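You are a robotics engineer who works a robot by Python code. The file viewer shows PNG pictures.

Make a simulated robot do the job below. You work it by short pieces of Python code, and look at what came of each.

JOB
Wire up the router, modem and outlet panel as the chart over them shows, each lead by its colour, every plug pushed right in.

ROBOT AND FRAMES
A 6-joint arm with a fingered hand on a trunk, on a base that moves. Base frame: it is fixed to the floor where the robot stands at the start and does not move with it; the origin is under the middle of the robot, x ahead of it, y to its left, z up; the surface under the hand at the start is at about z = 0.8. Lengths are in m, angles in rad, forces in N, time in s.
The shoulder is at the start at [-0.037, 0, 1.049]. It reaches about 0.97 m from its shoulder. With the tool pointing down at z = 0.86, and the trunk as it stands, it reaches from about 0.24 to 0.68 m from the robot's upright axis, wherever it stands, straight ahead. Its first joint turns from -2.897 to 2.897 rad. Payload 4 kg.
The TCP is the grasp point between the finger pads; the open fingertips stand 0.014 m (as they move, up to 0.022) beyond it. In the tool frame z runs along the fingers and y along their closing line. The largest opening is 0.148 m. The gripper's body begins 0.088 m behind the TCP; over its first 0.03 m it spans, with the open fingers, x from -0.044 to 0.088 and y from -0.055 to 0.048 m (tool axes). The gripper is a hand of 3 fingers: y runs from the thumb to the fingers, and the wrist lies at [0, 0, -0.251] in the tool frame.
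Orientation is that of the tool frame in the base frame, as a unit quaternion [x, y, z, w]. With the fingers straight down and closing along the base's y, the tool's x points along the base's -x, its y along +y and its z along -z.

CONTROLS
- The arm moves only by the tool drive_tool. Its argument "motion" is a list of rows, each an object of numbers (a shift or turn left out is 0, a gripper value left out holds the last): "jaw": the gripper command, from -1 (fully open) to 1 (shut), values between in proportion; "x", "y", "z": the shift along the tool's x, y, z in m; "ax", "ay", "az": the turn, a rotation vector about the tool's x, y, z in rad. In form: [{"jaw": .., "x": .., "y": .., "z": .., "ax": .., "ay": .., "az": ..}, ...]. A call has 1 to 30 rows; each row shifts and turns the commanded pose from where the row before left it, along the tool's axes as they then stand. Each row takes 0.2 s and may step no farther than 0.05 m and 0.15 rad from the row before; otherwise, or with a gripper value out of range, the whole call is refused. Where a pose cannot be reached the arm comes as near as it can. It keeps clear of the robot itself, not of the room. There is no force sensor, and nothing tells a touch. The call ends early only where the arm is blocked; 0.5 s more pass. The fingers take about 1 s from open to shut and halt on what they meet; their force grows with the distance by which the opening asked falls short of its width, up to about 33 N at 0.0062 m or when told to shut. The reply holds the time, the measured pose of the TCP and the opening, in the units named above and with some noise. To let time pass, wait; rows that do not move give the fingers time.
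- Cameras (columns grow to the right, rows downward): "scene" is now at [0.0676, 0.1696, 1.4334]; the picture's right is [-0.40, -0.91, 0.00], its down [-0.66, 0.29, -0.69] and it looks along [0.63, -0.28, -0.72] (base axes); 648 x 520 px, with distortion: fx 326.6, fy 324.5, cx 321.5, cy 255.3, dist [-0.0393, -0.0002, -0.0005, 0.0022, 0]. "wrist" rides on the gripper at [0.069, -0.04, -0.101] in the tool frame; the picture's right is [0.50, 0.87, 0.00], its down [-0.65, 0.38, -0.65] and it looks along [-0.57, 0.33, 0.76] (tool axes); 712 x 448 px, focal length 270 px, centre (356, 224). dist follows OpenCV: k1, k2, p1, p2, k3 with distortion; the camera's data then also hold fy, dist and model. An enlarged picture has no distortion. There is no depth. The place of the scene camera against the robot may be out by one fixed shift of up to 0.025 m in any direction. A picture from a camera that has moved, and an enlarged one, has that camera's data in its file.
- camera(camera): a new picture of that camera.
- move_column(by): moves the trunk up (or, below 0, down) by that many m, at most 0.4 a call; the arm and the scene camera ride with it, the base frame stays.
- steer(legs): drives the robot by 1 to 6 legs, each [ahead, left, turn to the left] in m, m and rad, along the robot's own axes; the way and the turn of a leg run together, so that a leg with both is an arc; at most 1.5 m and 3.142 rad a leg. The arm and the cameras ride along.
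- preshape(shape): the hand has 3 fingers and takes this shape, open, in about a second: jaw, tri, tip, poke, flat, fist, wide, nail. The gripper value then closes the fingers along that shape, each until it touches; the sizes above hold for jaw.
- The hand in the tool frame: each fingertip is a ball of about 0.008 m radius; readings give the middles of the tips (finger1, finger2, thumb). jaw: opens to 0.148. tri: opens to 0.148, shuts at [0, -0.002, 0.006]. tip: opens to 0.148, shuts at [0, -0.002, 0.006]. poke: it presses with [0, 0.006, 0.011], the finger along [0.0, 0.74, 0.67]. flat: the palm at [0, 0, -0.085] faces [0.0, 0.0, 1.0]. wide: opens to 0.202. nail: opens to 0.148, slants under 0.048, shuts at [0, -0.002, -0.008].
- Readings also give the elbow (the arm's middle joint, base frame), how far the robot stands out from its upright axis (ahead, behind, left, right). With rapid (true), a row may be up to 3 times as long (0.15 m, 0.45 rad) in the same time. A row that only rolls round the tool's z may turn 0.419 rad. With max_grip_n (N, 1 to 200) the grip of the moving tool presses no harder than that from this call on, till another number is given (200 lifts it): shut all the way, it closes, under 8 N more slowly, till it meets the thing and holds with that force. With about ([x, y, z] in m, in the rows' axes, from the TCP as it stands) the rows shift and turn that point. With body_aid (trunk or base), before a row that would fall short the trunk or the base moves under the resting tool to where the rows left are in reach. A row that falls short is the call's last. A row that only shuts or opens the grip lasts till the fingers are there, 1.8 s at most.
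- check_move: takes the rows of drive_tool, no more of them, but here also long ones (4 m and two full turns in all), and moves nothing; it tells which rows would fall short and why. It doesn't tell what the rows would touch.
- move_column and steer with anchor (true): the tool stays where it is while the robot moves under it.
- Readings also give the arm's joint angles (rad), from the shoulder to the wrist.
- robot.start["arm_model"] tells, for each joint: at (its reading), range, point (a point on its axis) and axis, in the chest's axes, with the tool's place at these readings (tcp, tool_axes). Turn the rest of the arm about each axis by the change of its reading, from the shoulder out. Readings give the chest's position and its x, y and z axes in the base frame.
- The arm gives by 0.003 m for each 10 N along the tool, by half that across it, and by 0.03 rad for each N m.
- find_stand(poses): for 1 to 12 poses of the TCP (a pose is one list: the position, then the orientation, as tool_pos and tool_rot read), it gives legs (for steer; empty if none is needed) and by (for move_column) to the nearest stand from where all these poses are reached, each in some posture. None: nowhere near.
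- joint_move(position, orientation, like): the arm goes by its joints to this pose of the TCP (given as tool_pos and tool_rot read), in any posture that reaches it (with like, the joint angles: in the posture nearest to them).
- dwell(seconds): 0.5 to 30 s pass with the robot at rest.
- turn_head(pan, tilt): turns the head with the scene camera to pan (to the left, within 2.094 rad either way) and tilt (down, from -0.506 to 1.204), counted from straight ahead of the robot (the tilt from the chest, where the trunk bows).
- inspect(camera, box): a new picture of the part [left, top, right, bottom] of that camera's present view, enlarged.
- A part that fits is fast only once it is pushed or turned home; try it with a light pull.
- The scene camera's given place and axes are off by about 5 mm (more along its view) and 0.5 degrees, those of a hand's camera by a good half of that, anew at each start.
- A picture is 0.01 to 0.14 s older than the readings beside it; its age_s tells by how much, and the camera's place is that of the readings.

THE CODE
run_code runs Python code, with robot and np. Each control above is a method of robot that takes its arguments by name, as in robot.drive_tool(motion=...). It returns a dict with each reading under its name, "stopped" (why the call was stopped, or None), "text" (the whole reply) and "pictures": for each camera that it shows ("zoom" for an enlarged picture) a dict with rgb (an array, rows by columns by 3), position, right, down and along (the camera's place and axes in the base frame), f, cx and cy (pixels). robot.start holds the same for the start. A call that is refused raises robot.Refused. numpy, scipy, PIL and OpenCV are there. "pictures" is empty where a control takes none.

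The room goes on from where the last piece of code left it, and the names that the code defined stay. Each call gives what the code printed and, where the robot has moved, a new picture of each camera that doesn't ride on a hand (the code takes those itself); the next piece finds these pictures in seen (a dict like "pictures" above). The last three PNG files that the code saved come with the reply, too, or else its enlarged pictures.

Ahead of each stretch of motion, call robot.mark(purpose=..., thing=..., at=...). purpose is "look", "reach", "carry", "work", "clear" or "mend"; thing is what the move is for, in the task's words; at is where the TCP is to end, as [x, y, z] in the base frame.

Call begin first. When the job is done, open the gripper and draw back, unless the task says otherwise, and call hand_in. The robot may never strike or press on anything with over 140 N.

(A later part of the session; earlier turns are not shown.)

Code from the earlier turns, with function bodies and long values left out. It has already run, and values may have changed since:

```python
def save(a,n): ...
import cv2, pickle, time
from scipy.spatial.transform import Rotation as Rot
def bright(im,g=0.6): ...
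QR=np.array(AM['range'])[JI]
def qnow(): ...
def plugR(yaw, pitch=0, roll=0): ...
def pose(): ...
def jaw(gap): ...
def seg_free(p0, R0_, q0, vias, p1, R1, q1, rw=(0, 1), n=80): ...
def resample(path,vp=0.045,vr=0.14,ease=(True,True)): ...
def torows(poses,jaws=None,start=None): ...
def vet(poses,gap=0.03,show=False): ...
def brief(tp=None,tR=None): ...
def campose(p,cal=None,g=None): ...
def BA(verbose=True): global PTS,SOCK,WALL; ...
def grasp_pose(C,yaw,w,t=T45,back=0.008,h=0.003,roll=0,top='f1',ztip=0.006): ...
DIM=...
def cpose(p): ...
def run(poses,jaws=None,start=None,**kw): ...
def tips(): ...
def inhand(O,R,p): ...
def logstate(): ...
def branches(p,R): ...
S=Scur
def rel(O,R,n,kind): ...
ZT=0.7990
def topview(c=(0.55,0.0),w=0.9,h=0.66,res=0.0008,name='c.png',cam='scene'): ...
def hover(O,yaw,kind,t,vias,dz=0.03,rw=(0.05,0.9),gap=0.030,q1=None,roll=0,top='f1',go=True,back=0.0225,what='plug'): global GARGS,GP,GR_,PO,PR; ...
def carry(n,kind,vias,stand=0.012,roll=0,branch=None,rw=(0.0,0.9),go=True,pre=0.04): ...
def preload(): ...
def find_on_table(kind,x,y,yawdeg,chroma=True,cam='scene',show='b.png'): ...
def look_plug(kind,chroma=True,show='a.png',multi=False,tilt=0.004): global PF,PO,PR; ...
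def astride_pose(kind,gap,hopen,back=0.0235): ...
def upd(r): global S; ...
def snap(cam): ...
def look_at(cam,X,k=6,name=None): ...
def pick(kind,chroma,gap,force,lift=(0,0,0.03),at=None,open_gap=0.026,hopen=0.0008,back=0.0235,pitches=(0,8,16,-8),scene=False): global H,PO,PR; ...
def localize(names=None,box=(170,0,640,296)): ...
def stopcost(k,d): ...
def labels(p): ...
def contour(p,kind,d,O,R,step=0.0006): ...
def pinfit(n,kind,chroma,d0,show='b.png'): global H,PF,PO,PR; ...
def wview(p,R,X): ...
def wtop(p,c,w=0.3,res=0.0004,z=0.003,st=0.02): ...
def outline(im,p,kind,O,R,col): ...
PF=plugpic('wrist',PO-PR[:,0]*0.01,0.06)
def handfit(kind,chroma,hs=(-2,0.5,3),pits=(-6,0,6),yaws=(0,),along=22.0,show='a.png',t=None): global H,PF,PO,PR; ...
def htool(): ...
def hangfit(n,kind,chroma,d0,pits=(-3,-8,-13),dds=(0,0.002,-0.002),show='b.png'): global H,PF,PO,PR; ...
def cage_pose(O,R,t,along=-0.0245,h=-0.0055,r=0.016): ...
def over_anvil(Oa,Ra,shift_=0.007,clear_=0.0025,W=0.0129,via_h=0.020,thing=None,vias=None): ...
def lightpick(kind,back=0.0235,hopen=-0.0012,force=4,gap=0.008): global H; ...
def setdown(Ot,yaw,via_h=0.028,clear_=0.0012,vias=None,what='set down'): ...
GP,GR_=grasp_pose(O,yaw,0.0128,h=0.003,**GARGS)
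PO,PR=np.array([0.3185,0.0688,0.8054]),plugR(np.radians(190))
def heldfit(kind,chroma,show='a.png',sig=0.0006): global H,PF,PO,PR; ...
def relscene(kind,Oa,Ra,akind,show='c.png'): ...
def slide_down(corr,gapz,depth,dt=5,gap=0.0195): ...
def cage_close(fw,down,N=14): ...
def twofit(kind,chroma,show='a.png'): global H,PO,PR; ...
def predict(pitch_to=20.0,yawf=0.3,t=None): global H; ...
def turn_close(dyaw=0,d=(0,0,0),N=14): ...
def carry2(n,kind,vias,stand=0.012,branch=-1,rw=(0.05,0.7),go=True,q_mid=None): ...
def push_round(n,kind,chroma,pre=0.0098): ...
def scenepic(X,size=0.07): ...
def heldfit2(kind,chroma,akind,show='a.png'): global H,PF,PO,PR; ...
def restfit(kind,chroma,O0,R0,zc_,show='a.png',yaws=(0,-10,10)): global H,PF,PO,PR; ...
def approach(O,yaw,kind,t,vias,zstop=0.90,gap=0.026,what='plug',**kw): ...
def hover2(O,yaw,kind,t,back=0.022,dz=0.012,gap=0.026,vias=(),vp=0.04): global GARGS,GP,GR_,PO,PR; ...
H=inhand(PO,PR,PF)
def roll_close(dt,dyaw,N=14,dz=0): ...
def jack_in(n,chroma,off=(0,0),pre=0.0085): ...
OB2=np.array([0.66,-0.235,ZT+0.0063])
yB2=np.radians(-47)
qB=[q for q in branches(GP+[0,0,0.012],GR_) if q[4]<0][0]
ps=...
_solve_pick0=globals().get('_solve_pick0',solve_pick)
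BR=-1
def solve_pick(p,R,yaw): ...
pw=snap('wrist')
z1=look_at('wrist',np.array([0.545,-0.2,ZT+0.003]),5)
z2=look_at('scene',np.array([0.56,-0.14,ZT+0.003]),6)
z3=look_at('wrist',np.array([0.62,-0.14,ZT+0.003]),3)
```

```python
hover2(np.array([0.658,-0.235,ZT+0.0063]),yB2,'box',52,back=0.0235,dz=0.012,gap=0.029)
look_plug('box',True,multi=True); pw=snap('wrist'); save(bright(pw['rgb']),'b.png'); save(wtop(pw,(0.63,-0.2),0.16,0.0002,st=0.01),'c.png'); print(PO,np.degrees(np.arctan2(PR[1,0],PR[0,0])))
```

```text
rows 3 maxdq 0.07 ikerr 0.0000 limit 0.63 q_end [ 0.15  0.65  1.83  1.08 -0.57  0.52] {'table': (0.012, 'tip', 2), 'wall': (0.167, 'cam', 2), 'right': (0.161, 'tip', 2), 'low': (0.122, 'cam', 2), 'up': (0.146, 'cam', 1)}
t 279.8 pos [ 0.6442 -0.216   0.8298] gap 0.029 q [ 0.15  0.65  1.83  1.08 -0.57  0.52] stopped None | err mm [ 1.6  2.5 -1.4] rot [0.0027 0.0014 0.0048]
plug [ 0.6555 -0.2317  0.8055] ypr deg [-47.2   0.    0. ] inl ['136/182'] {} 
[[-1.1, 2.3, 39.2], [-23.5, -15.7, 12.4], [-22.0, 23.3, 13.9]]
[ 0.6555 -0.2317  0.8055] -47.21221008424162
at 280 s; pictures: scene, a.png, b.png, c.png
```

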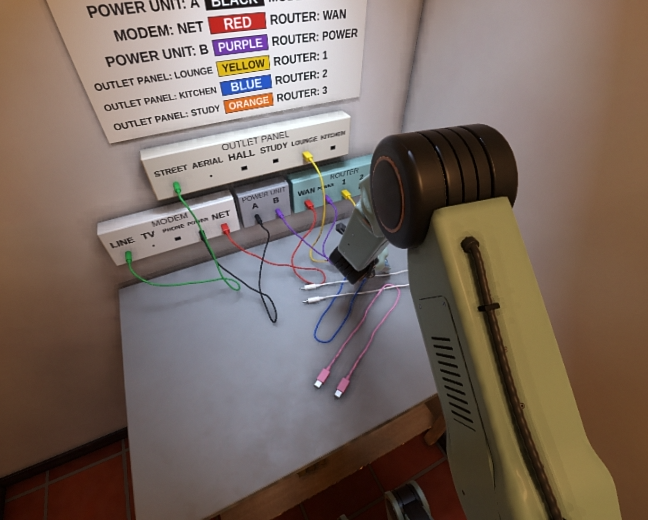

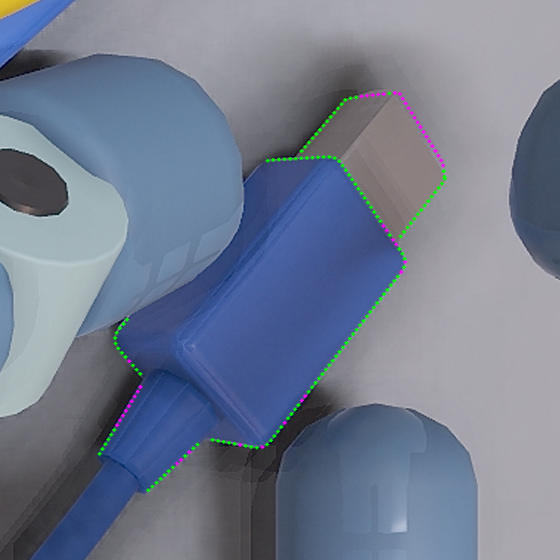

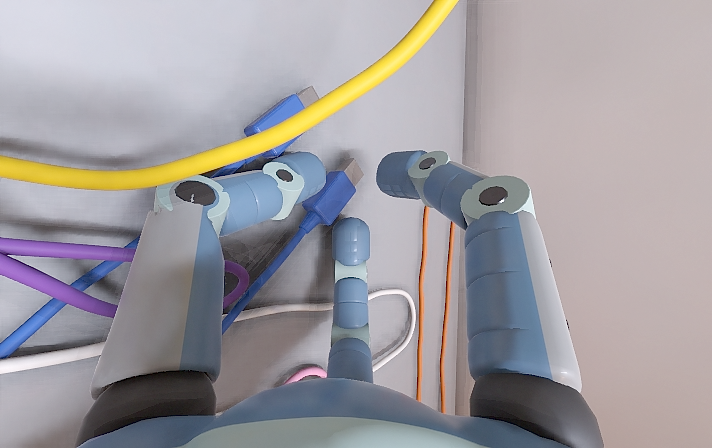

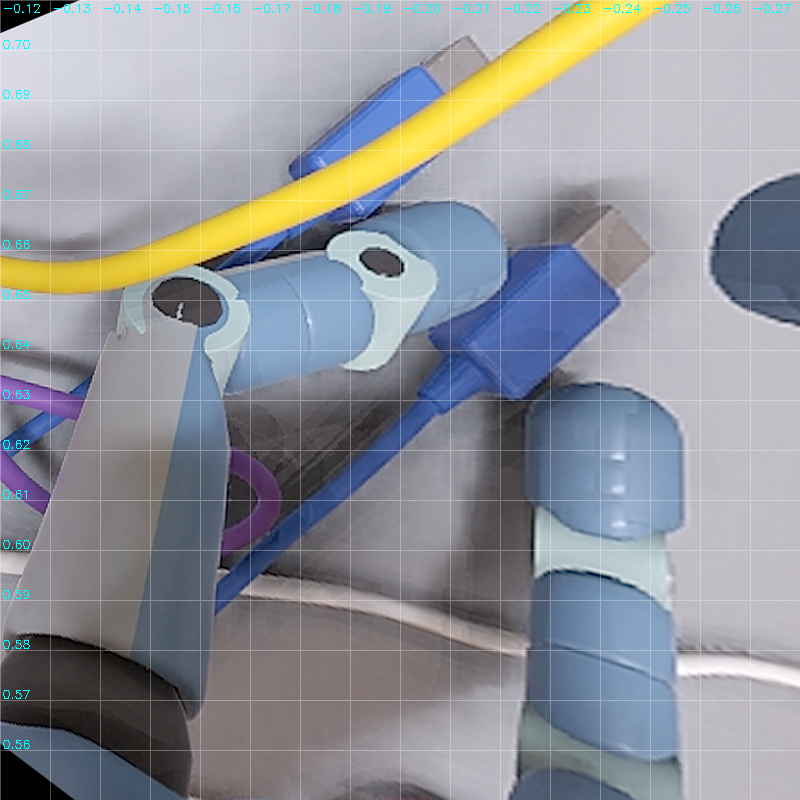

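```python
pick('box',True,0.0135,13,lift=None,open_gap=0.029)
save(bright(snap('wrist')['rgb']),'b.png')
Ot=np.array([0.47,0.29,ZT+0.0063]); yt=np.radians(88); Rt=plugR(yt)@H[1].T; pt=Ot+[0,0,0.0012]-Rt@H[0]; cp,cR=cpose(PF)
q1,e=solve_pick(pt,Rt,yt); vi=[cp+[-0.012,0.006,0.04],[0.565,-0.11,0.95],[0.525,0.05,0.965],[0.485,0.20,0.89],pt+[0,-0.008,0.022]]
ps=resample(seg_free(cp,cR,qnow(),vi,pt,Rt,q1,rw=(0.1,0.9)),vp=0.045); vet(ps,0.014); print(q1)
for p,R in ps: print(np.round(p,3),np.round(R[:,2],2))
```

```text
t 281.5 pos [ 0.6394 -0.2171  0.8191] gap 0.0155 q [ 0.14  0.67  1.84  1.04 -0.59  0.57] stopped None | err mm [-0.9 -1.9  0.6] rot [-0.0014 -0.0062 -0.0021]
(array([0.0045, 0.0144, 0.0139]), [0.0003, 0.0053, 0.0044])
plug [ 0.6503 -0.2261  0.8052] ypr deg [-49.3  -1.8  -2.3] inl ['31/101'] {} 
[[-10.0, -0.9, 18.5], [-11.3, -14.8, 7.8], [-14.5, 11.1, 7.6]]
rows 22 maxdq 0.18 ikerr 0.0000 limit 0.07 q_end [-0.18  0.62  1.93 -1.79 -0.87  1.64] {'table': (0.005, 'tip', 21), 'wall': (0.174, 'cam', 0), 'right': (0.168, 'tip', 0), 'low': (0.129, 'cam', 0), 'up': (0.154, 'cam', 1)}
[-0.1776  0.6207  1.9341 -1.7866 -0.8688  1.6397]
[ 0.638 -0.215  0.835] [ 0.55 -0.58 -0.6 ]
[ 0.628 -0.209  0.863] [ 0.56 -0.58 -0.59]
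[ 0.61  -0.189  0.897] [ 0.62 -0.54 -0.57]
[ 0.591 -0.161  0.923] [ 0.69 -0.48 -0.54]
[ 0.575 -0.133  0.942] [ 0.75 -0.41 -0.52]
[ 0.563 -0.106  0.951] [ 0.8  -0.32 -0.51]
[ 0.555 -0.079  0.955] [ 0.84 -0.22 -0.5 ]
[ 0.548 -0.05   0.959] [ 0.86 -0.11 -0.49]
[ 0.541 -0.022  0.962] [ 0.87  0.01 -0.49]
[0.535 0.007 0.964] [ 0.87  0.13 -0.48]
[0.529 0.035 0.965] [ 0.84  0.24 -0.48]
[0.522 0.06  0.964] [ 0.8   0.35 -0.49]
[0.516 0.085 0.958] [ 0.74  0.45 -0.5 ]
[0.509 0.109 0.948] [ 0.66  0.54 -0.52]
[0.502 0.133 0.934] [ 0.56  0.62 -0.54]
[0.496 0.155 0.92 ] [ 0.46  0.68 -0.57]
[0.49  0.178 0.904] [ 0.35  0.73 -0.59]
[0.485 0.201 0.89 ] [ 0.24  0.76 -0.6 ]
[0.479 0.226 0.876] [ 0.14  0.77 -0.62]
[0.473 0.254 0.859] [ 0.03  0.77 -0.63]
[0.471 0.273 0.836] [-0.01  0.77 -0.63]
[0.471 0.277 0.822] [-0.03  0.77 -0.63]
at 282 s; pictures: scene, a.png, b.png
```

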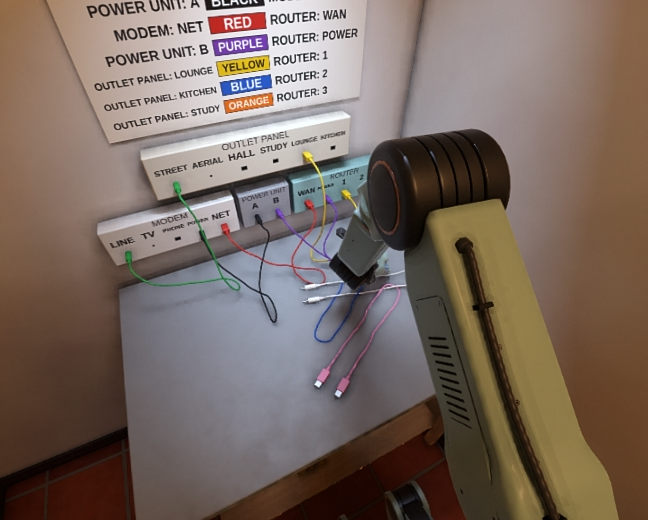

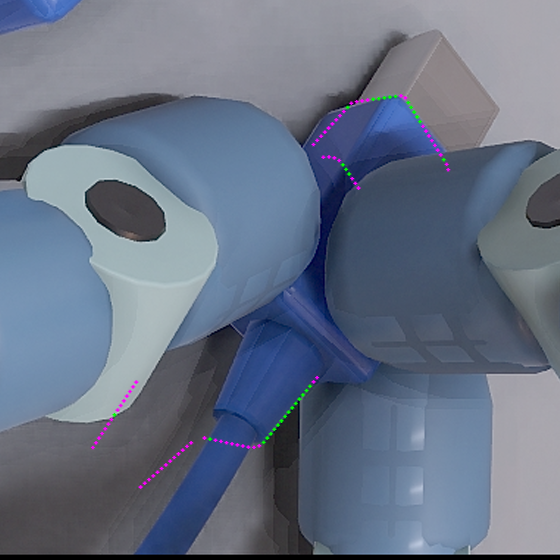

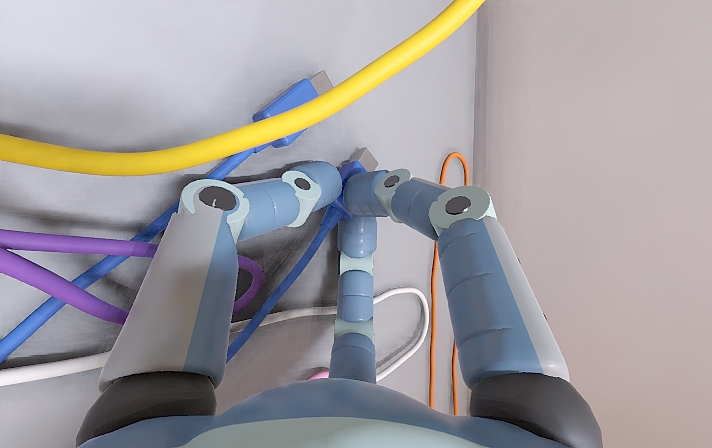

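```python
handfit('box',True,hs=(0,3,6),pits=(-10,-4,0,6),along=22.0)
print(PO,np.round(Rot.from_matrix(PR).as_euler('ZYX',degrees=True),1))
```

```text
plug [ 0.6567 -0.2331  0.8073] ypr deg [-44.8   7.4  -6.2] inl ['86/119'] {} 
tips in plug [[-21.9, -0.3, 13.5], [-22.7, -13.3, 1.7], [-23.7, 12.8, 3.0]] in-hand ypr [ 2.4  7.7 -6.3]
[ 0.6567 -0.2331  0.8073] [-44.8   7.4  -6.2]
at 282 s; pictures: a.png
```

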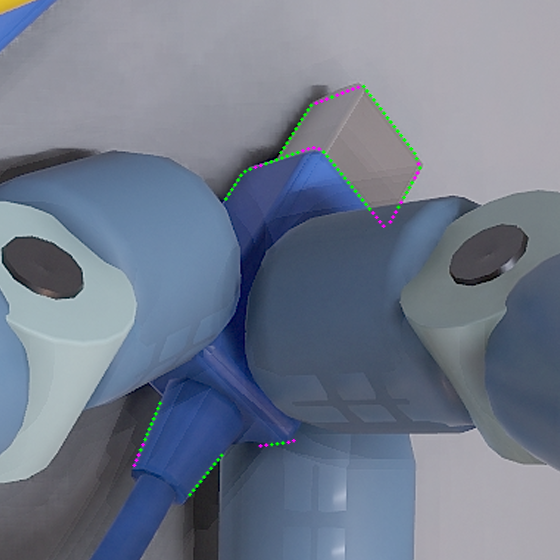

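```python
cp,cR=cpose(PF); dR=Rot.from_rotvec([0,0,np.radians(88+45)]).as_matrix(); Rt=dR@cR; pt=np.array([0.475,0.29,PO[2]])+dR@(cp-PO)+[0,0,0.001]
q1,e=solve_pick(pt,Rt,yt); vi=[cp+[-0.012,0.006,0.04],[0.57,-0.11,0.95],[0.53,0.05,0.965],[0.49,0.195,0.89],pt+[0,-0.008,0.022]]
ps=resample(seg_free(cp,cR,qnow(),vi,pt,Rt,q1,rw=(0.1,0.9)),vp=0.045); vet(ps,0.014)
robot.mark(purpose='carry',thing='blue lead, lay its upper end clear of the white lead',at=pt.tolist())
pl=plugR(WALL[4])@preload(); run(ps,start=(cp+pl,cR)); logstate(); print(tips(),preload())
handfit('box',True,hs=(0,3),pits=(-8,0,7),along=22.0); print(PO,np.round(Rot.from_matrix(PR).as_euler('ZYX',degrees=True),1))
save(bright(snap('wrist')['rgb']),'b.png'); topview((0.55,0.0),0.85,0.6)
```

```text
rows 21 maxdq 0.18 ikerr 0.0000 limit 0.08 q_end [-0.15  0.61  2.   -1.64 -0.86  1.5 ] {'table': (0.005, 'tip', 20), 'wall': (0.174, 'cam', 0), 'right': (0.168, 'tip', 0), 'low': (0.129, 'cam', 0), 'up': (0.154, 'cam', 1)}
t 286.2 pos [0.4719 0.267  0.8235] gap 0.0126 q [-0.15  0.61  2.   -1.64 -0.86  1.5 ] stopped None | err mm [-1.3 -0.1  2.4] rot [ 0.0039  0.0007 -0.0026]
reading-cam base [-1.3 -1.2  1.7] tool [ 1.1 -0.8 -2.1] rot [ 1.1  1.4 -1.2]
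(array([0.0083, 0.0144, 0.0141]), [0.0029, 0.0053, 0.0064]) [ 0.0005 -0.0005 -0.002 ]
plug [0.4753 0.2924 0.8077] ypr deg [87.3  5.2 -2.2] inl ['74/114'] {} 
tips in plug [[-18.5, -0.2, 17.4], [-23.7, -13.3, 4.7], [-23.4, 13.1, 3.0]] in-hand ypr [ 1.6  5.8 -2.3]
[0.4753 0.2924 0.8077] [87.3  5.2 -2.2]
at 286 s; pictures: scene, a.png, b.png, c.png
```

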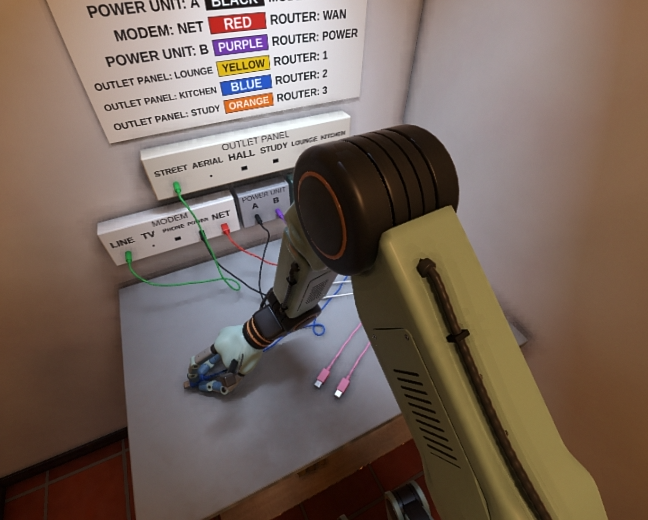

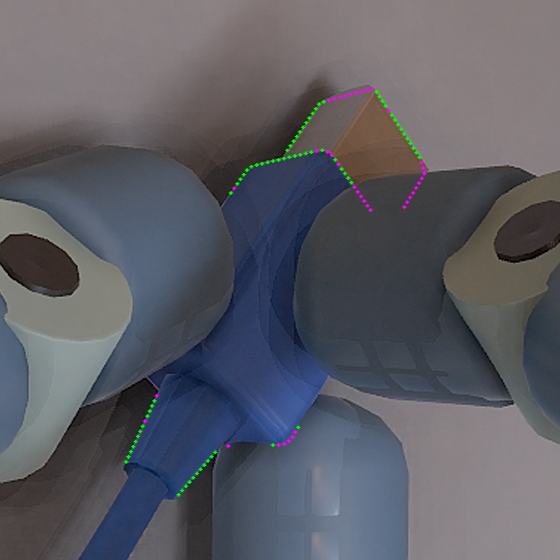

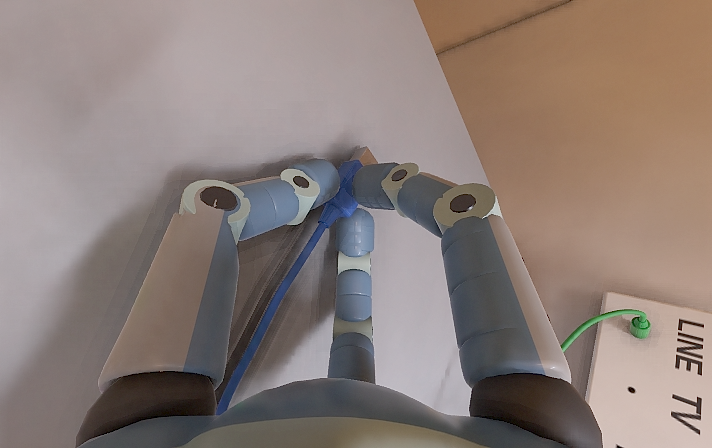

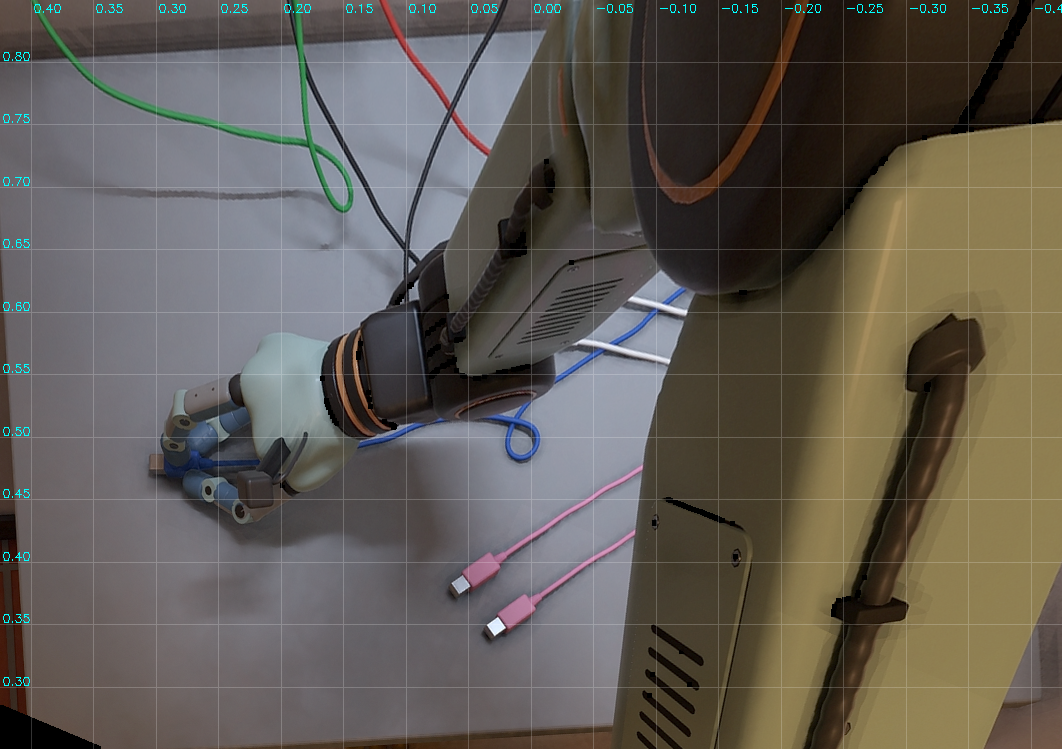

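```python
OB2n=PO.copy(); p,R=pose()
robot.mark(purpose='clear',thing='blue lead',at=(p+[0,-0.01,0.035]).tolist())
THING='white lead'; OW2=np.array([0.580,0.0,ZT+0.0064]); yW=np.radians(85)
GARGS=dict(t=np.radians(52),back=0.022,roll=0,top='f1'); GP,GR_=grasp_pose(OW2,yW,DIM['jack']['W'],h=0.003,**GARGS); hp=GP+[0,0,0.012]
q1,e=solve_pick(hp,GR_,yW)
ps=resample(seg_free(p,R,qnow(),[p+[0,-0.008,0.035],[0.51,0.15,0.905],[0.56,0.03,0.895],hp+[0,0,0.03]],hp,GR_,q1,rw=(0.1,0.9))); vet(ps)
rows=[{'jaw':jaw(0.026)}]+torows(ps,start=(p+plugR(WALL[4])@preload(),R))
upd(robot.drive_tool(motion=rows[:3])) if False else None
robot.mark(purpose='reach',thing='white lead, near plug',at=GP.tolist())
upd(robot.drive_tool(motion=rows)); brief(*ps[-1]); logstate()
PO,PR=OW2.copy(),plugR(yW); look_plug('jack',False,multi=True); pw=snap('wrist'); save(bright(pw['rgb']),'b.png'); topview((0.58,-0.02),0.5,0.36,0.0005)
```

```text
rows 11 maxdq 0.12 ikerr 0.0000 limit 0.50 q_end [ 0.38  0.82  1.46 -2.16 -1.28  1.73] {'table': (0.011, 'tip', 10), 'wall': (0.228, 'kn', 9), 'right': (0.123, 'wrist', 10), 'low': (0.185, 'palm', 10), 'up': (0.192, 'wrist', 9)}
t 289.9 pos [ 0.579  -0.0208  0.8333] gap 0.0271 q [ 0.38  0.82  1.44 -2.17 -1.29  1.74] stopped None | err mm [0.9 0.7 2.6] rot [0.0003 0.0033 0.0014]
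reading-cam base [ 0.1 -0.7 -0.7] tool [-0.9 -0.4 -0.1] rot [ 1.1  2.7 -3.5]
plug [0.579  0.0023 0.8055] ypr deg [81.5  0.   0. ] inl ['106/121'] {} 
[[-4.4, -2.4, 40.8], [-22.6, -21.7, 17.0], [-26.2, 15.0, 17.1]]
at 290 s; pictures: scene, a.png, b.png, c.png
```

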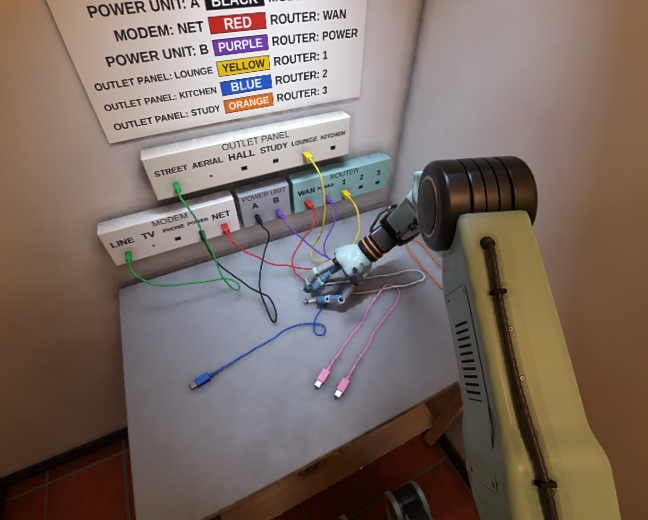

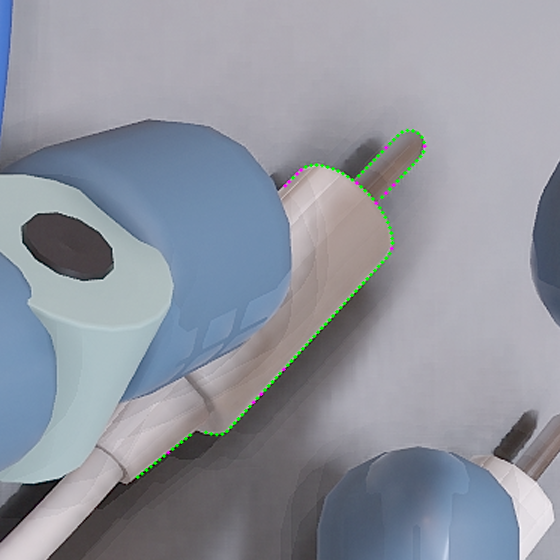

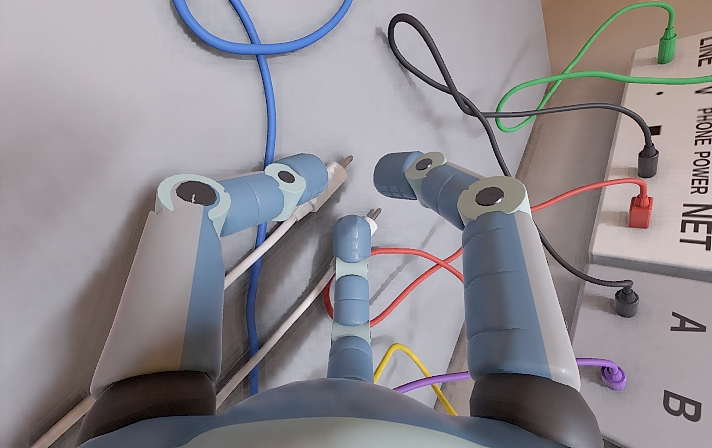

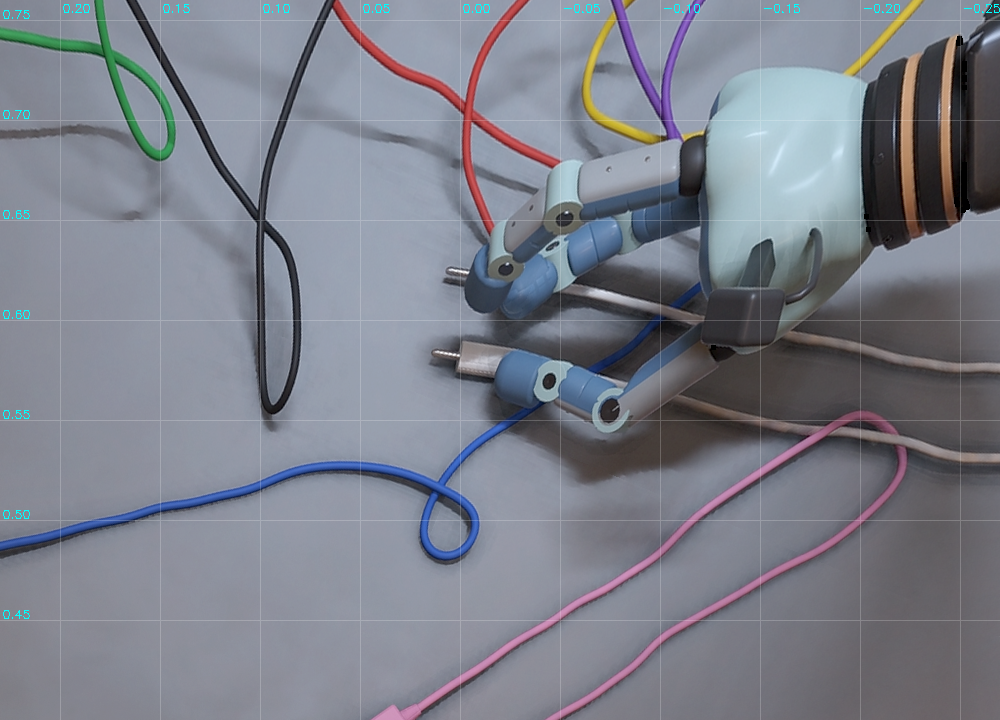

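```python
print(S['fingertips'])
zs=scenepic(np.array([0.565,-0.025,ZT+0.003]),0.12); save(wtop(zs,(0.58,-0.02),0.14,0.0002,st=0.01),'a.png'); save(wtop(look_at('wrist',np.array([0.57,-0.03,ZT]),2),(0.58,-0.02),0.14,0.0002,st=0.01),'b.png')
```

```text
[[0.0177, 0.0106, 0.0065], [-0.0179, 0.0109, 0.0058], [-0.0001, -0.0214, 0.0048]]
at 290 s; pictures: a.png, b.png
```

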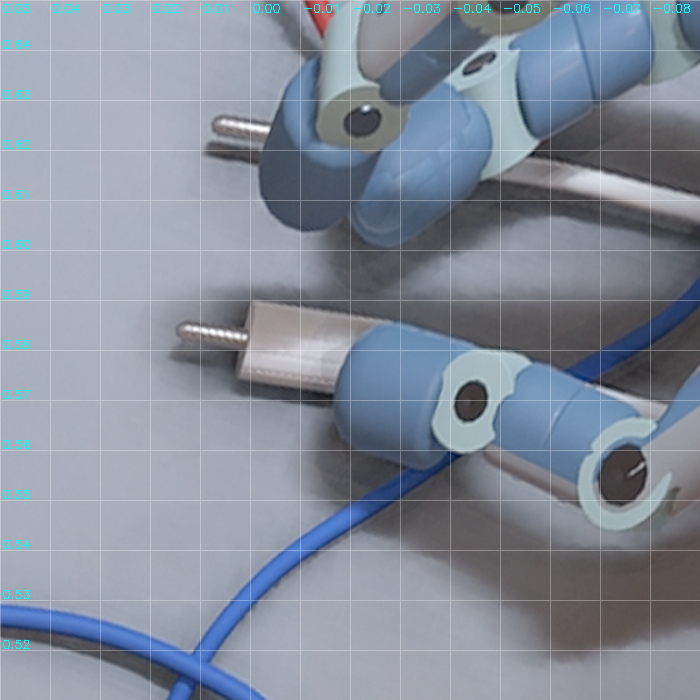

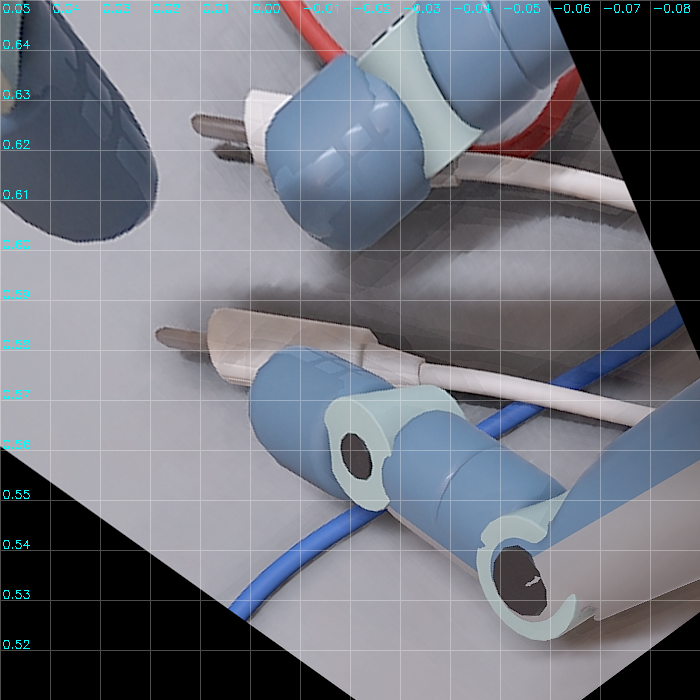

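```python
PO_,PR_,PF_=PO.copy(),PR.copy(),PF
OW1,yW1=find_on_table('jack',0.622,-0.006,83,False,cam='wrist',show='b.png'); print(OW1,np.degrees(yW1))
PO,PR,PF=PO_,PR_,PF_
GARGS['t']=np.radians(44)
robot.mark(purpose='reach',thing='white lead, near plug',at=astride_pose('jack',0.026,-0.0012,0.0205)[0].tolist())
lightpick('jack',back=0.0205,force=3.5,gap=0.009)
look_plug('jack',False,tilt=0.02); H=inhand(PO,PR,PF); print(htool(),preload()); save(bright(snap('wrist')['rgb']),'c.png')
```

```text
plug [ 0.62   -0.0046  0.8054] ypr deg [80.8  0.   0. ] inl ['55/65'] {} 
[ 0.62   -0.0046  0.8054] 80.82297969211255
t 291.4 pos [ 0.5765 -0.016   0.8173] gap 0.0169 q [ 0.34  0.75  1.55 -2.2  -1.11  1.78] stopped None | err mm [ 0.2 -0.   1.8] rot [ 0.0024  0.0016 -0.0009]
(array([0.0125, 0.0141, 0.013 ]), [0.0051, 0.0053, 0.004])
plug [0.5793 0.0024 0.8053] ypr deg [82.6  0.1  0. ] inl ['70/93'] {} 
[[-5.9, 0.3, 15.9], [-19.1, -12.3, 2.9], [-20.0, 11.9, 3.5]]
[-19.13   0.53   1.71] [-0.0003 -0.0016 -0.0032]
at 292 s; pictures: scene, b.png, a.png, c.png
```

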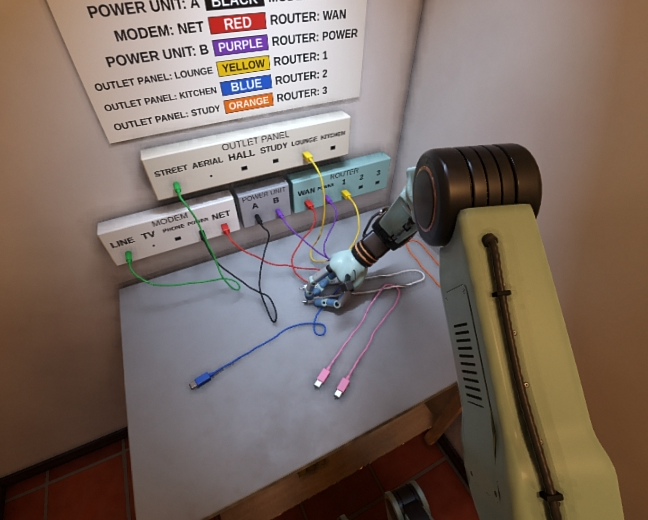

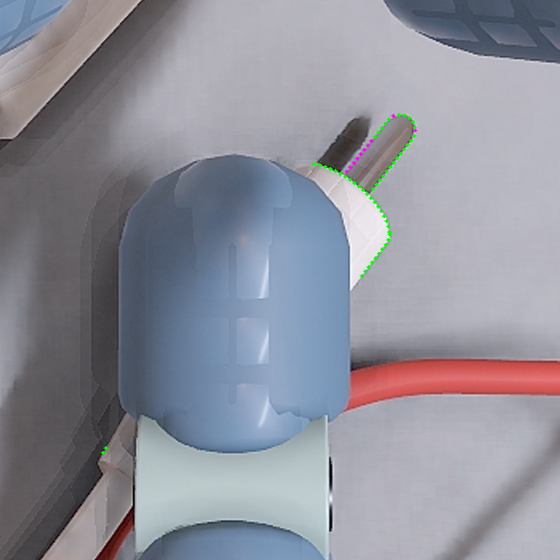

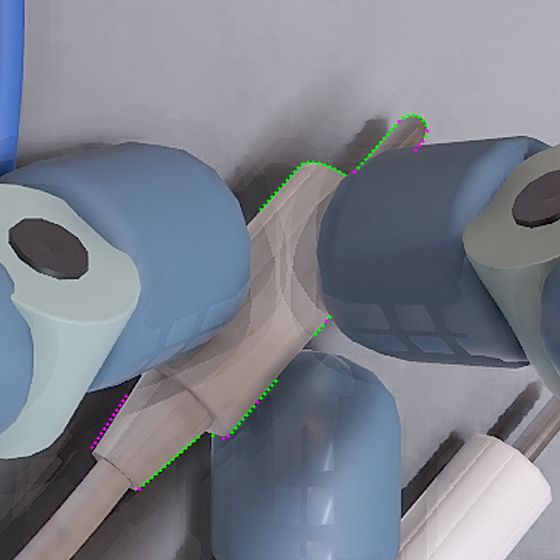

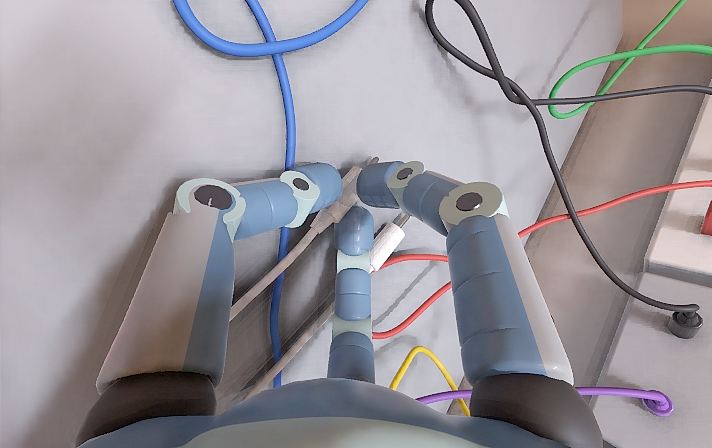

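```python
PO_,PR_,PF_=PO.copy(),PR.copy(),PF
OW1,yW1=find_on_table('jack',0.620,-0.0046,81,False,cam='wrist',show='b.png'); print(OW1,np.degrees(yW1))
PO,PR,PF=PO_,PR_,PF_
Og,Rg_=OW1.copy(),plugR(yW1)
over_anvil(Og,Rg_,shift_=0.008,clear_=0.0025,via_h=0.022)
heldfit2('jack',False,'jack'); print(preload())
```

```text
plug [ 0.6217 -0.0045  0.8054] ypr deg [80.1  0.   0. ] inl ['93/97'] {} 
[ 0.6217 -0.0045  0.8054] 80.13265330428156
rows 3 maxdq 0.08 ikerr 0.0000 limit 0.65 q_end [ 0.34  0.8   1.39 -2.21 -1.16  1.91] {'table': (0.015, 'tip', 2), 'wall': (0.199, 'kn', 2), 'right': (0.138, 'wrist', 2), 'low': (0.154, 'palm', 2), 'up': (0.164, 'wrist', 2)}
t 292.7 pos [ 0.6151 -0.032   0.8327] gap 0.0141 q [ 0.35  0.79  1.4  -2.22 -1.15  1.91] stopped None | err mm [-1.6 -1.6  1. ] rot [-0.0092 -0.0017 -0.0027]
(array([0.011 , 0.0131, 0.0137]), [0.0043, 0.0067, 0.0048])
plug [ 0.6206 -0.011   0.82  ] ypr deg [78.6 -0.2 -0.1] inl ['62/89'] {} 
plug [ 0.6202 -0.0116  0.8205] ypr deg [76.4  3.3 -0.2] inl ['50/94', '31/87'] {} 
[[-8.5, -0.6, 15.6], [-17.1, -13.0, 2.2], [-20.9, 10.9, 2.0]] [-19.43  -0.79   1.29] vs anvil [-7.3  0.3 15.1] [-29.2   1.7  16.4]
[0.0014 0.0016 0.    ]
at 293 s; pictures: scene, b.png, a.png, c.png
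```

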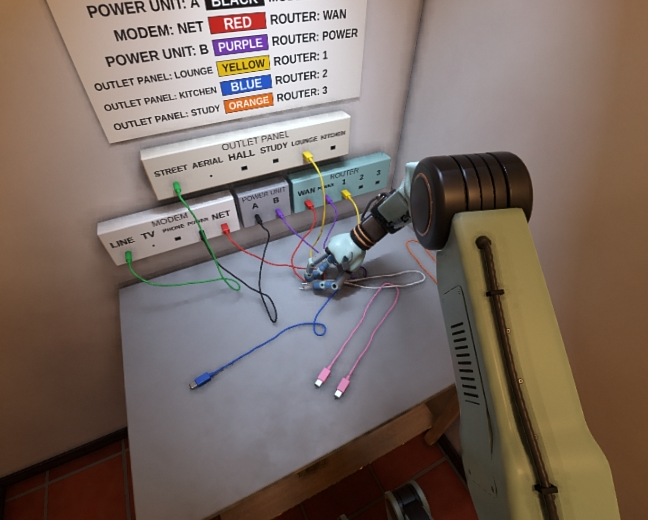

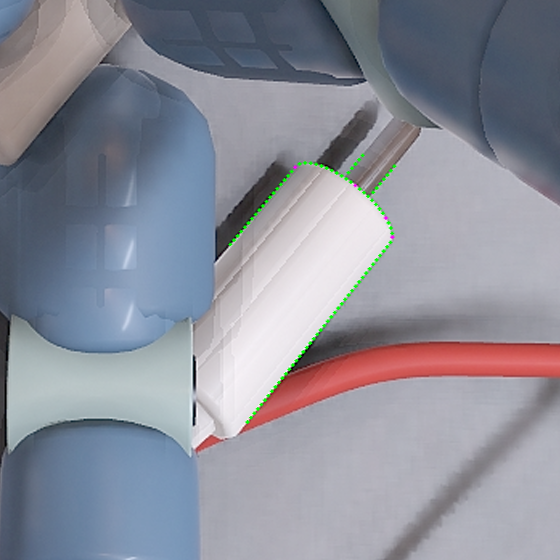

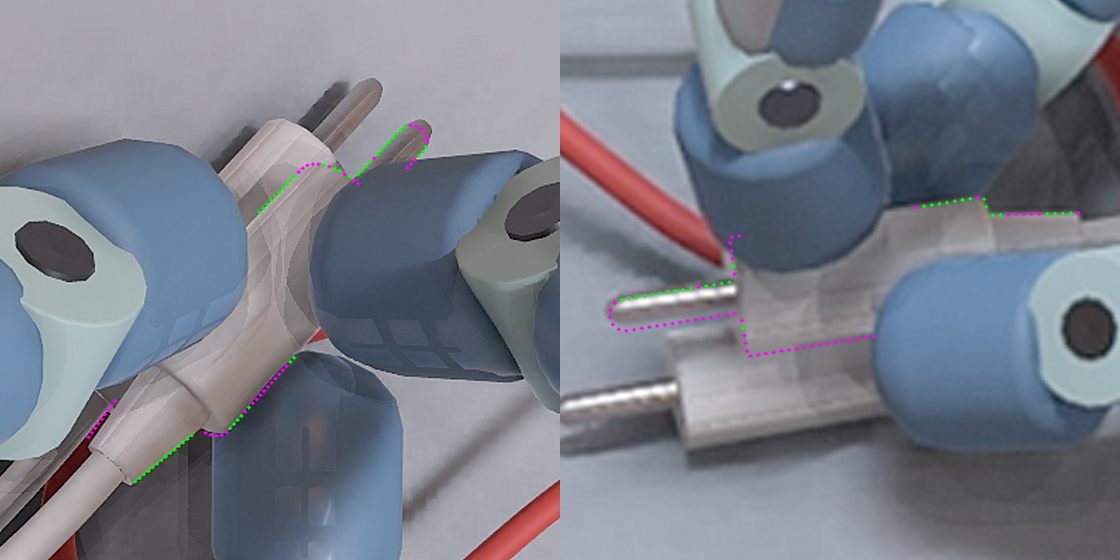

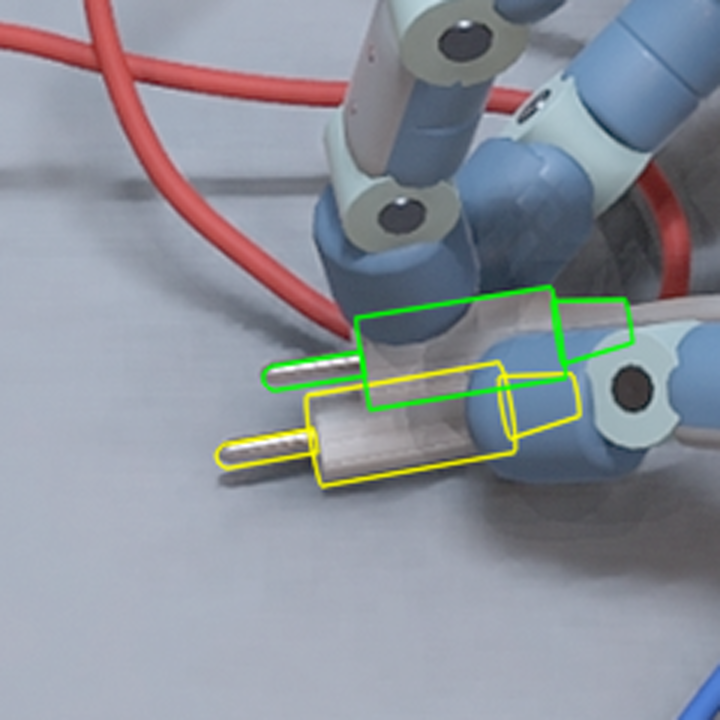

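```python
def slide_down2(corr,gapz,depth,back=0.0,dt=5,gap=0.0195):
    p,R=pose(); pl=plugR(WALL[4])@preload(); Pm=p+R@np.mean(S['fingertips'][1:],0); d0=Rg_@[corr[0],corr[1],0]; poses=[]
    for f,dz,b in ((0,gapz,0),(0.4,gapz+depth*0.35,0.3),(1,gapz+depth,1)):
        dR=Rot.from_rotvec(-Rg_[:,1]*np.radians(dt)*f).as_matrix(); poses.append((Pm+d0-Rg_[:,0]*back*b-[0,0,dz]+dR@(p-Pm),dR@R))
    rows=torows(poses,[None,jaw(gap),None],start=(p+pl*0.5,R)); upd(robot.drive_tool(motion=rows)); brief(*poses[-1]); print(tips(),preload()); GARGS['t']+=np.radians(dt); return d0
O0_,R0_=PO.copy(),PR.copy()
d0=slide_down2((0.0,-0.0004),0.0026,0.0066,back=0.003,dt=6,gap=0.019)
restfit('jack',False,np.r_[(O0_+d0)[:2],ZT+0.0193],Rg_,ZT+0.0193); print((PO-Og)@Rg_*1000); relscene('jack',Og,Rg_,'jack')
```

```text
t 293.6 pos [ 0.6159 -0.0345  0.8241] gap 0.0182 q [ 0.38  0.86  1.36 -2.14 -1.23  1.84] stopped None | err mm [1.1 1.4 0.6] rot [0.0026 0.0036 0.0013]
(array([0.0156, 0.0159, 0.0157]), [0.0046, 0.0063, 0.0054]) [-0.0003 -0.0003 -0.0001]
plug [ 0.6208 -0.01    0.8171] ypr deg [77.8  0.8  0.1] inl ['100/116'] {} 
[[-9.8, 0.1, 15.1], [-22.8, -13.7, -3.9], [-24.2, 14.0, -3.4]]
[-5.6464  0.0231 11.6368]
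px per mm 5.582073680210055
at 294 s; pictures: scene, a.png, c.png
```

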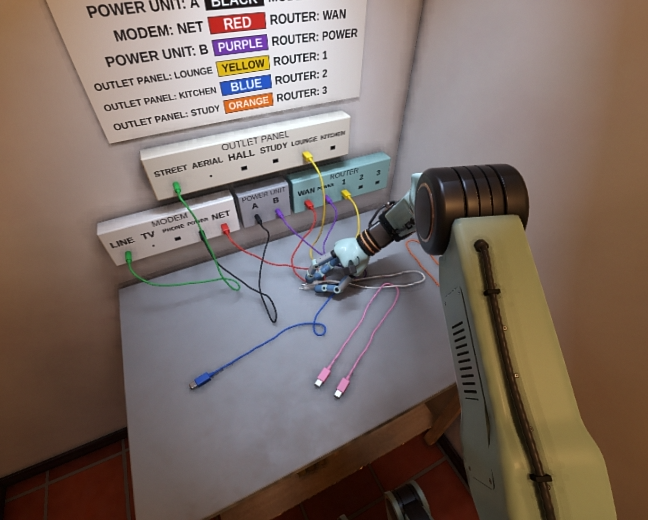

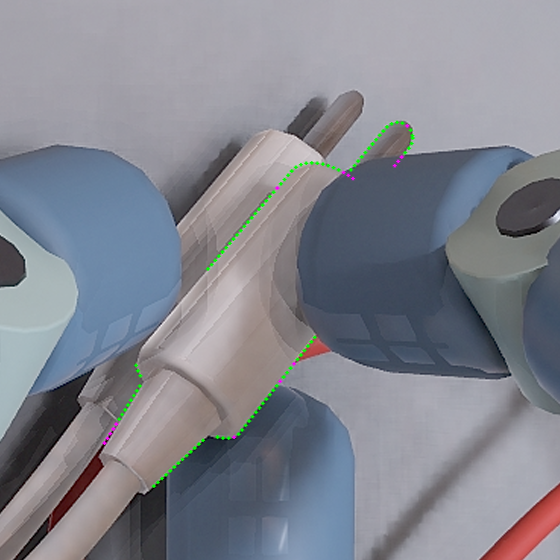

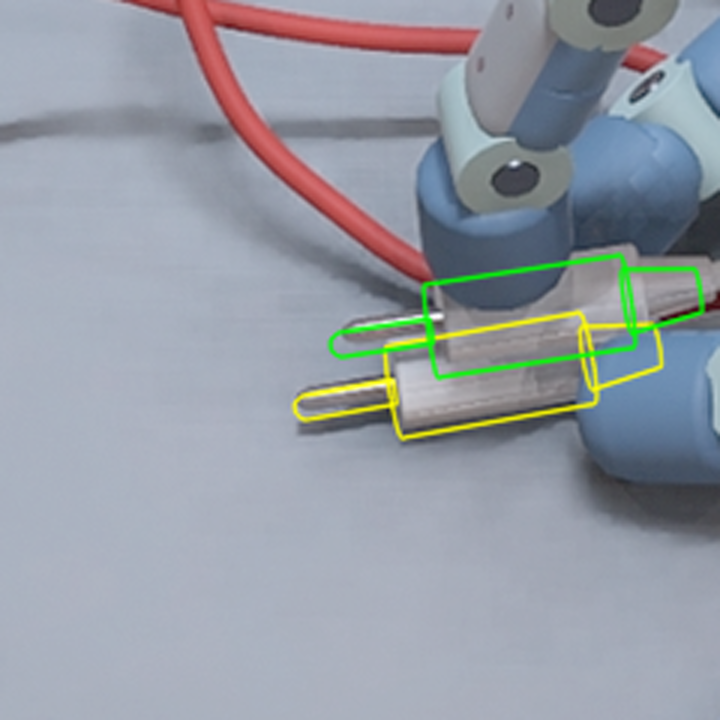

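```python
turn_close(0,(0,0,-0.002))
handfit('jack',False,hs=(-7,-4.5,-2),pits=(0,6,12),along=22.0); print(PO,np.round(Rot.from_matrix(PR).as_euler('ZYX',degrees=True),1)); relscene('jack',Og,Rg_,'jack')
```

```text
t 294.8 pos [ 0.6152 -0.035   0.823 ] gap 0.0132 q [ 0.38  0.86  1.36 -2.13 -1.23  1.83] stopped None
(array([0.0177, 0.0107, 0.0119]), [0.0044, 0.0053, 0.0049]) [ 0.0003  0.     -0.0015]
plug [ 0.6206 -0.0093  0.8179] ypr deg [78.   7.3  0. ] inl ['83/108'] {} 
tips in plug [[-12.4, -0.4, 14.2], [-23.2, -9.9, -4.7], [-24.7, 10.5, -5.8]] in-hand ypr [-0.8  7.6 -0.1]
[ 0.6206 -0.0093  0.8179] [78.   7.3  0. ]
px per mm 5.577548637787639
at 295 s; pictures: scene, a.png, c.png
```

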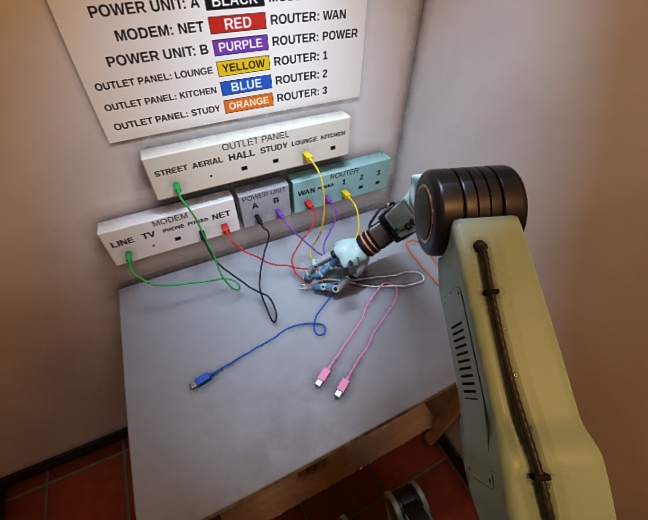

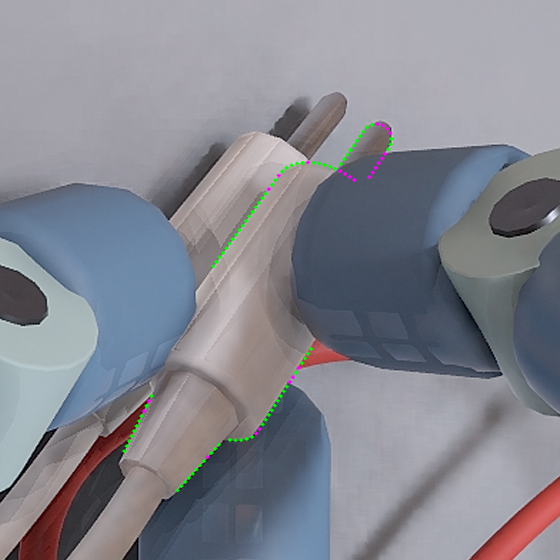

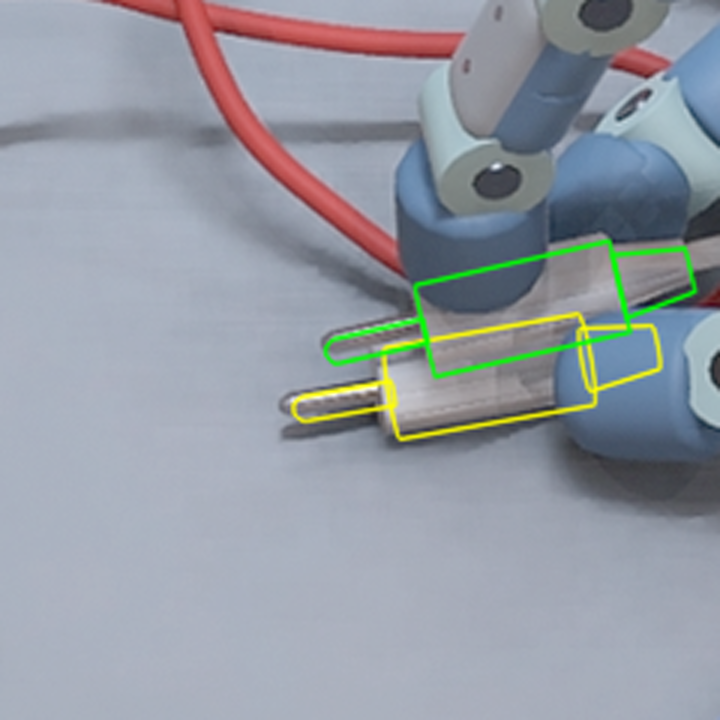

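```python
predict(); p,R=pose()
ps=carry('TV','jack',[p+[-0.004,0.006,0.04],[0.595,0.06,0.93],[0.61,0.2,0.965],[0.675,0.29,0.955]],stand=0.008,branch=-1,rw=(0.08,0.88),pre=0.035,go=False)
for a,b in ps: print(np.round(a,3),np.round(b[:,2],2))
```

```text
t_eff 57.6 -> 73.1
rows 15 maxdq 0.37 ikerr 0.0000 limit 0.32 q_end [-0.54  0.75  1.59  0.72 -0.78  0.54] {'table': (0.021, 'tip', 0), 'wall': (0.076, 'tip', 14), 'right': (0.118, 'wrist', 0), 'low': (0.031, 'tip', 14), 'up': (0.102, 'kn', 14)}
[ 0.614 -0.034  0.838] [ 0.15  0.75 -0.64]
[ 0.611 -0.029  0.864] [ 0.19  0.76 -0.62]
[ 0.606 -0.014  0.885] [ 0.29  0.78 -0.55]
[0.601 0.01  0.904] [ 0.38  0.79 -0.48]
[0.597 0.037 0.919] [ 0.48  0.77 -0.41]
[0.595 0.064 0.931] [ 0.58  0.73 -0.36]
[0.596 0.094 0.943] [ 0.68  0.66 -0.32]
[0.6   0.133 0.955] [ 0.77  0.56 -0.3 ]
[0.605 0.174 0.963] [ 0.84  0.47 -0.28]
[0.615 0.215 0.965] [ 0.89  0.35 -0.29]
[0.636 0.251 0.962] [ 0.92  0.26 -0.29]
[0.665 0.282 0.958] [ 0.94  0.17 -0.3 ]
[0.692 0.3   0.938] [ 0.94  0.08 -0.33]
[0.719 0.303 0.927] [ 0.95  0.07 -0.31]
[0.734 0.303 0.925] [ 0.96  0.06 -0.29]
at 295 s; pictures: none, as the robot has not moved
```

```python
ps=carry('TV','jack',[p+[-0.004,0.006,0.04],[0.595,0.06,0.93],[0.61,0.2,0.965],[0.675,0.29,0.955]],stand=0.008,branch=-1,rw=(0.06,0.9),pre=0.035)
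localize(); handfit('jack',False,hs=(-7,-4.5),pits=(12,19,26),along=22.0); rel(PO,PR,'TV','jack'); save(bright(snap('wrist')['rgb']),'b.png'); topview((0.58,0.0),0.85,0.55)
```

```text
rows 15 maxdq 0.35 ikerr 0.0000 limit 0.32 q_end [-0.54  0.75  1.59  0.72 -0.78  0.54] {'table': (0.021, 'tip', 0), 'wall': (0.076, 'tip', 14), 'right': (0.118, 'wrist', 0), 'low': (0.031, 'tip', 14), 'up': (0.102, 'kn', 14)}
t 298.2 pos [0.7339 0.3043 0.9225] gap 0.0121 q [-0.54  0.75  1.58  0.72 -0.77  0.53] stopped None | err mm [ 0.2  0.8 -2.7] rot [-0.0029  0.0096  0.003 ]
reading-cam base [ 0.1 -0.5  0.7] tool [ 0.3  0.8 -0.1] rot [1.  0.6 1.6]
(array([0.0139, 0.0102, 0.011 ]), [0.004, 0.0046, 0.0048])
loc ['TV'] 6 [ 0.39 -0.07  0.58  0.5  -0.11 -0.09] rms mm 0.06
plug [0.7608 0.3057 0.9221] ypr deg [ 1.8 -1.  -0.3] inl ['58/79'] {} 
tips in plug [[-18.5, 1.0, 12.6], [-23.3, -9.3, -4.9], [-24.0, 9.6, -5.9]] in-hand ypr [-2.  21.6 -0.8]
tip vs TV (in,left,up) mm [-7.63  0.42 -2.47] ypr [-1.5 -1.  -0.3]
at 298 s; pictures: scene, a.png, b.png, c.png
```

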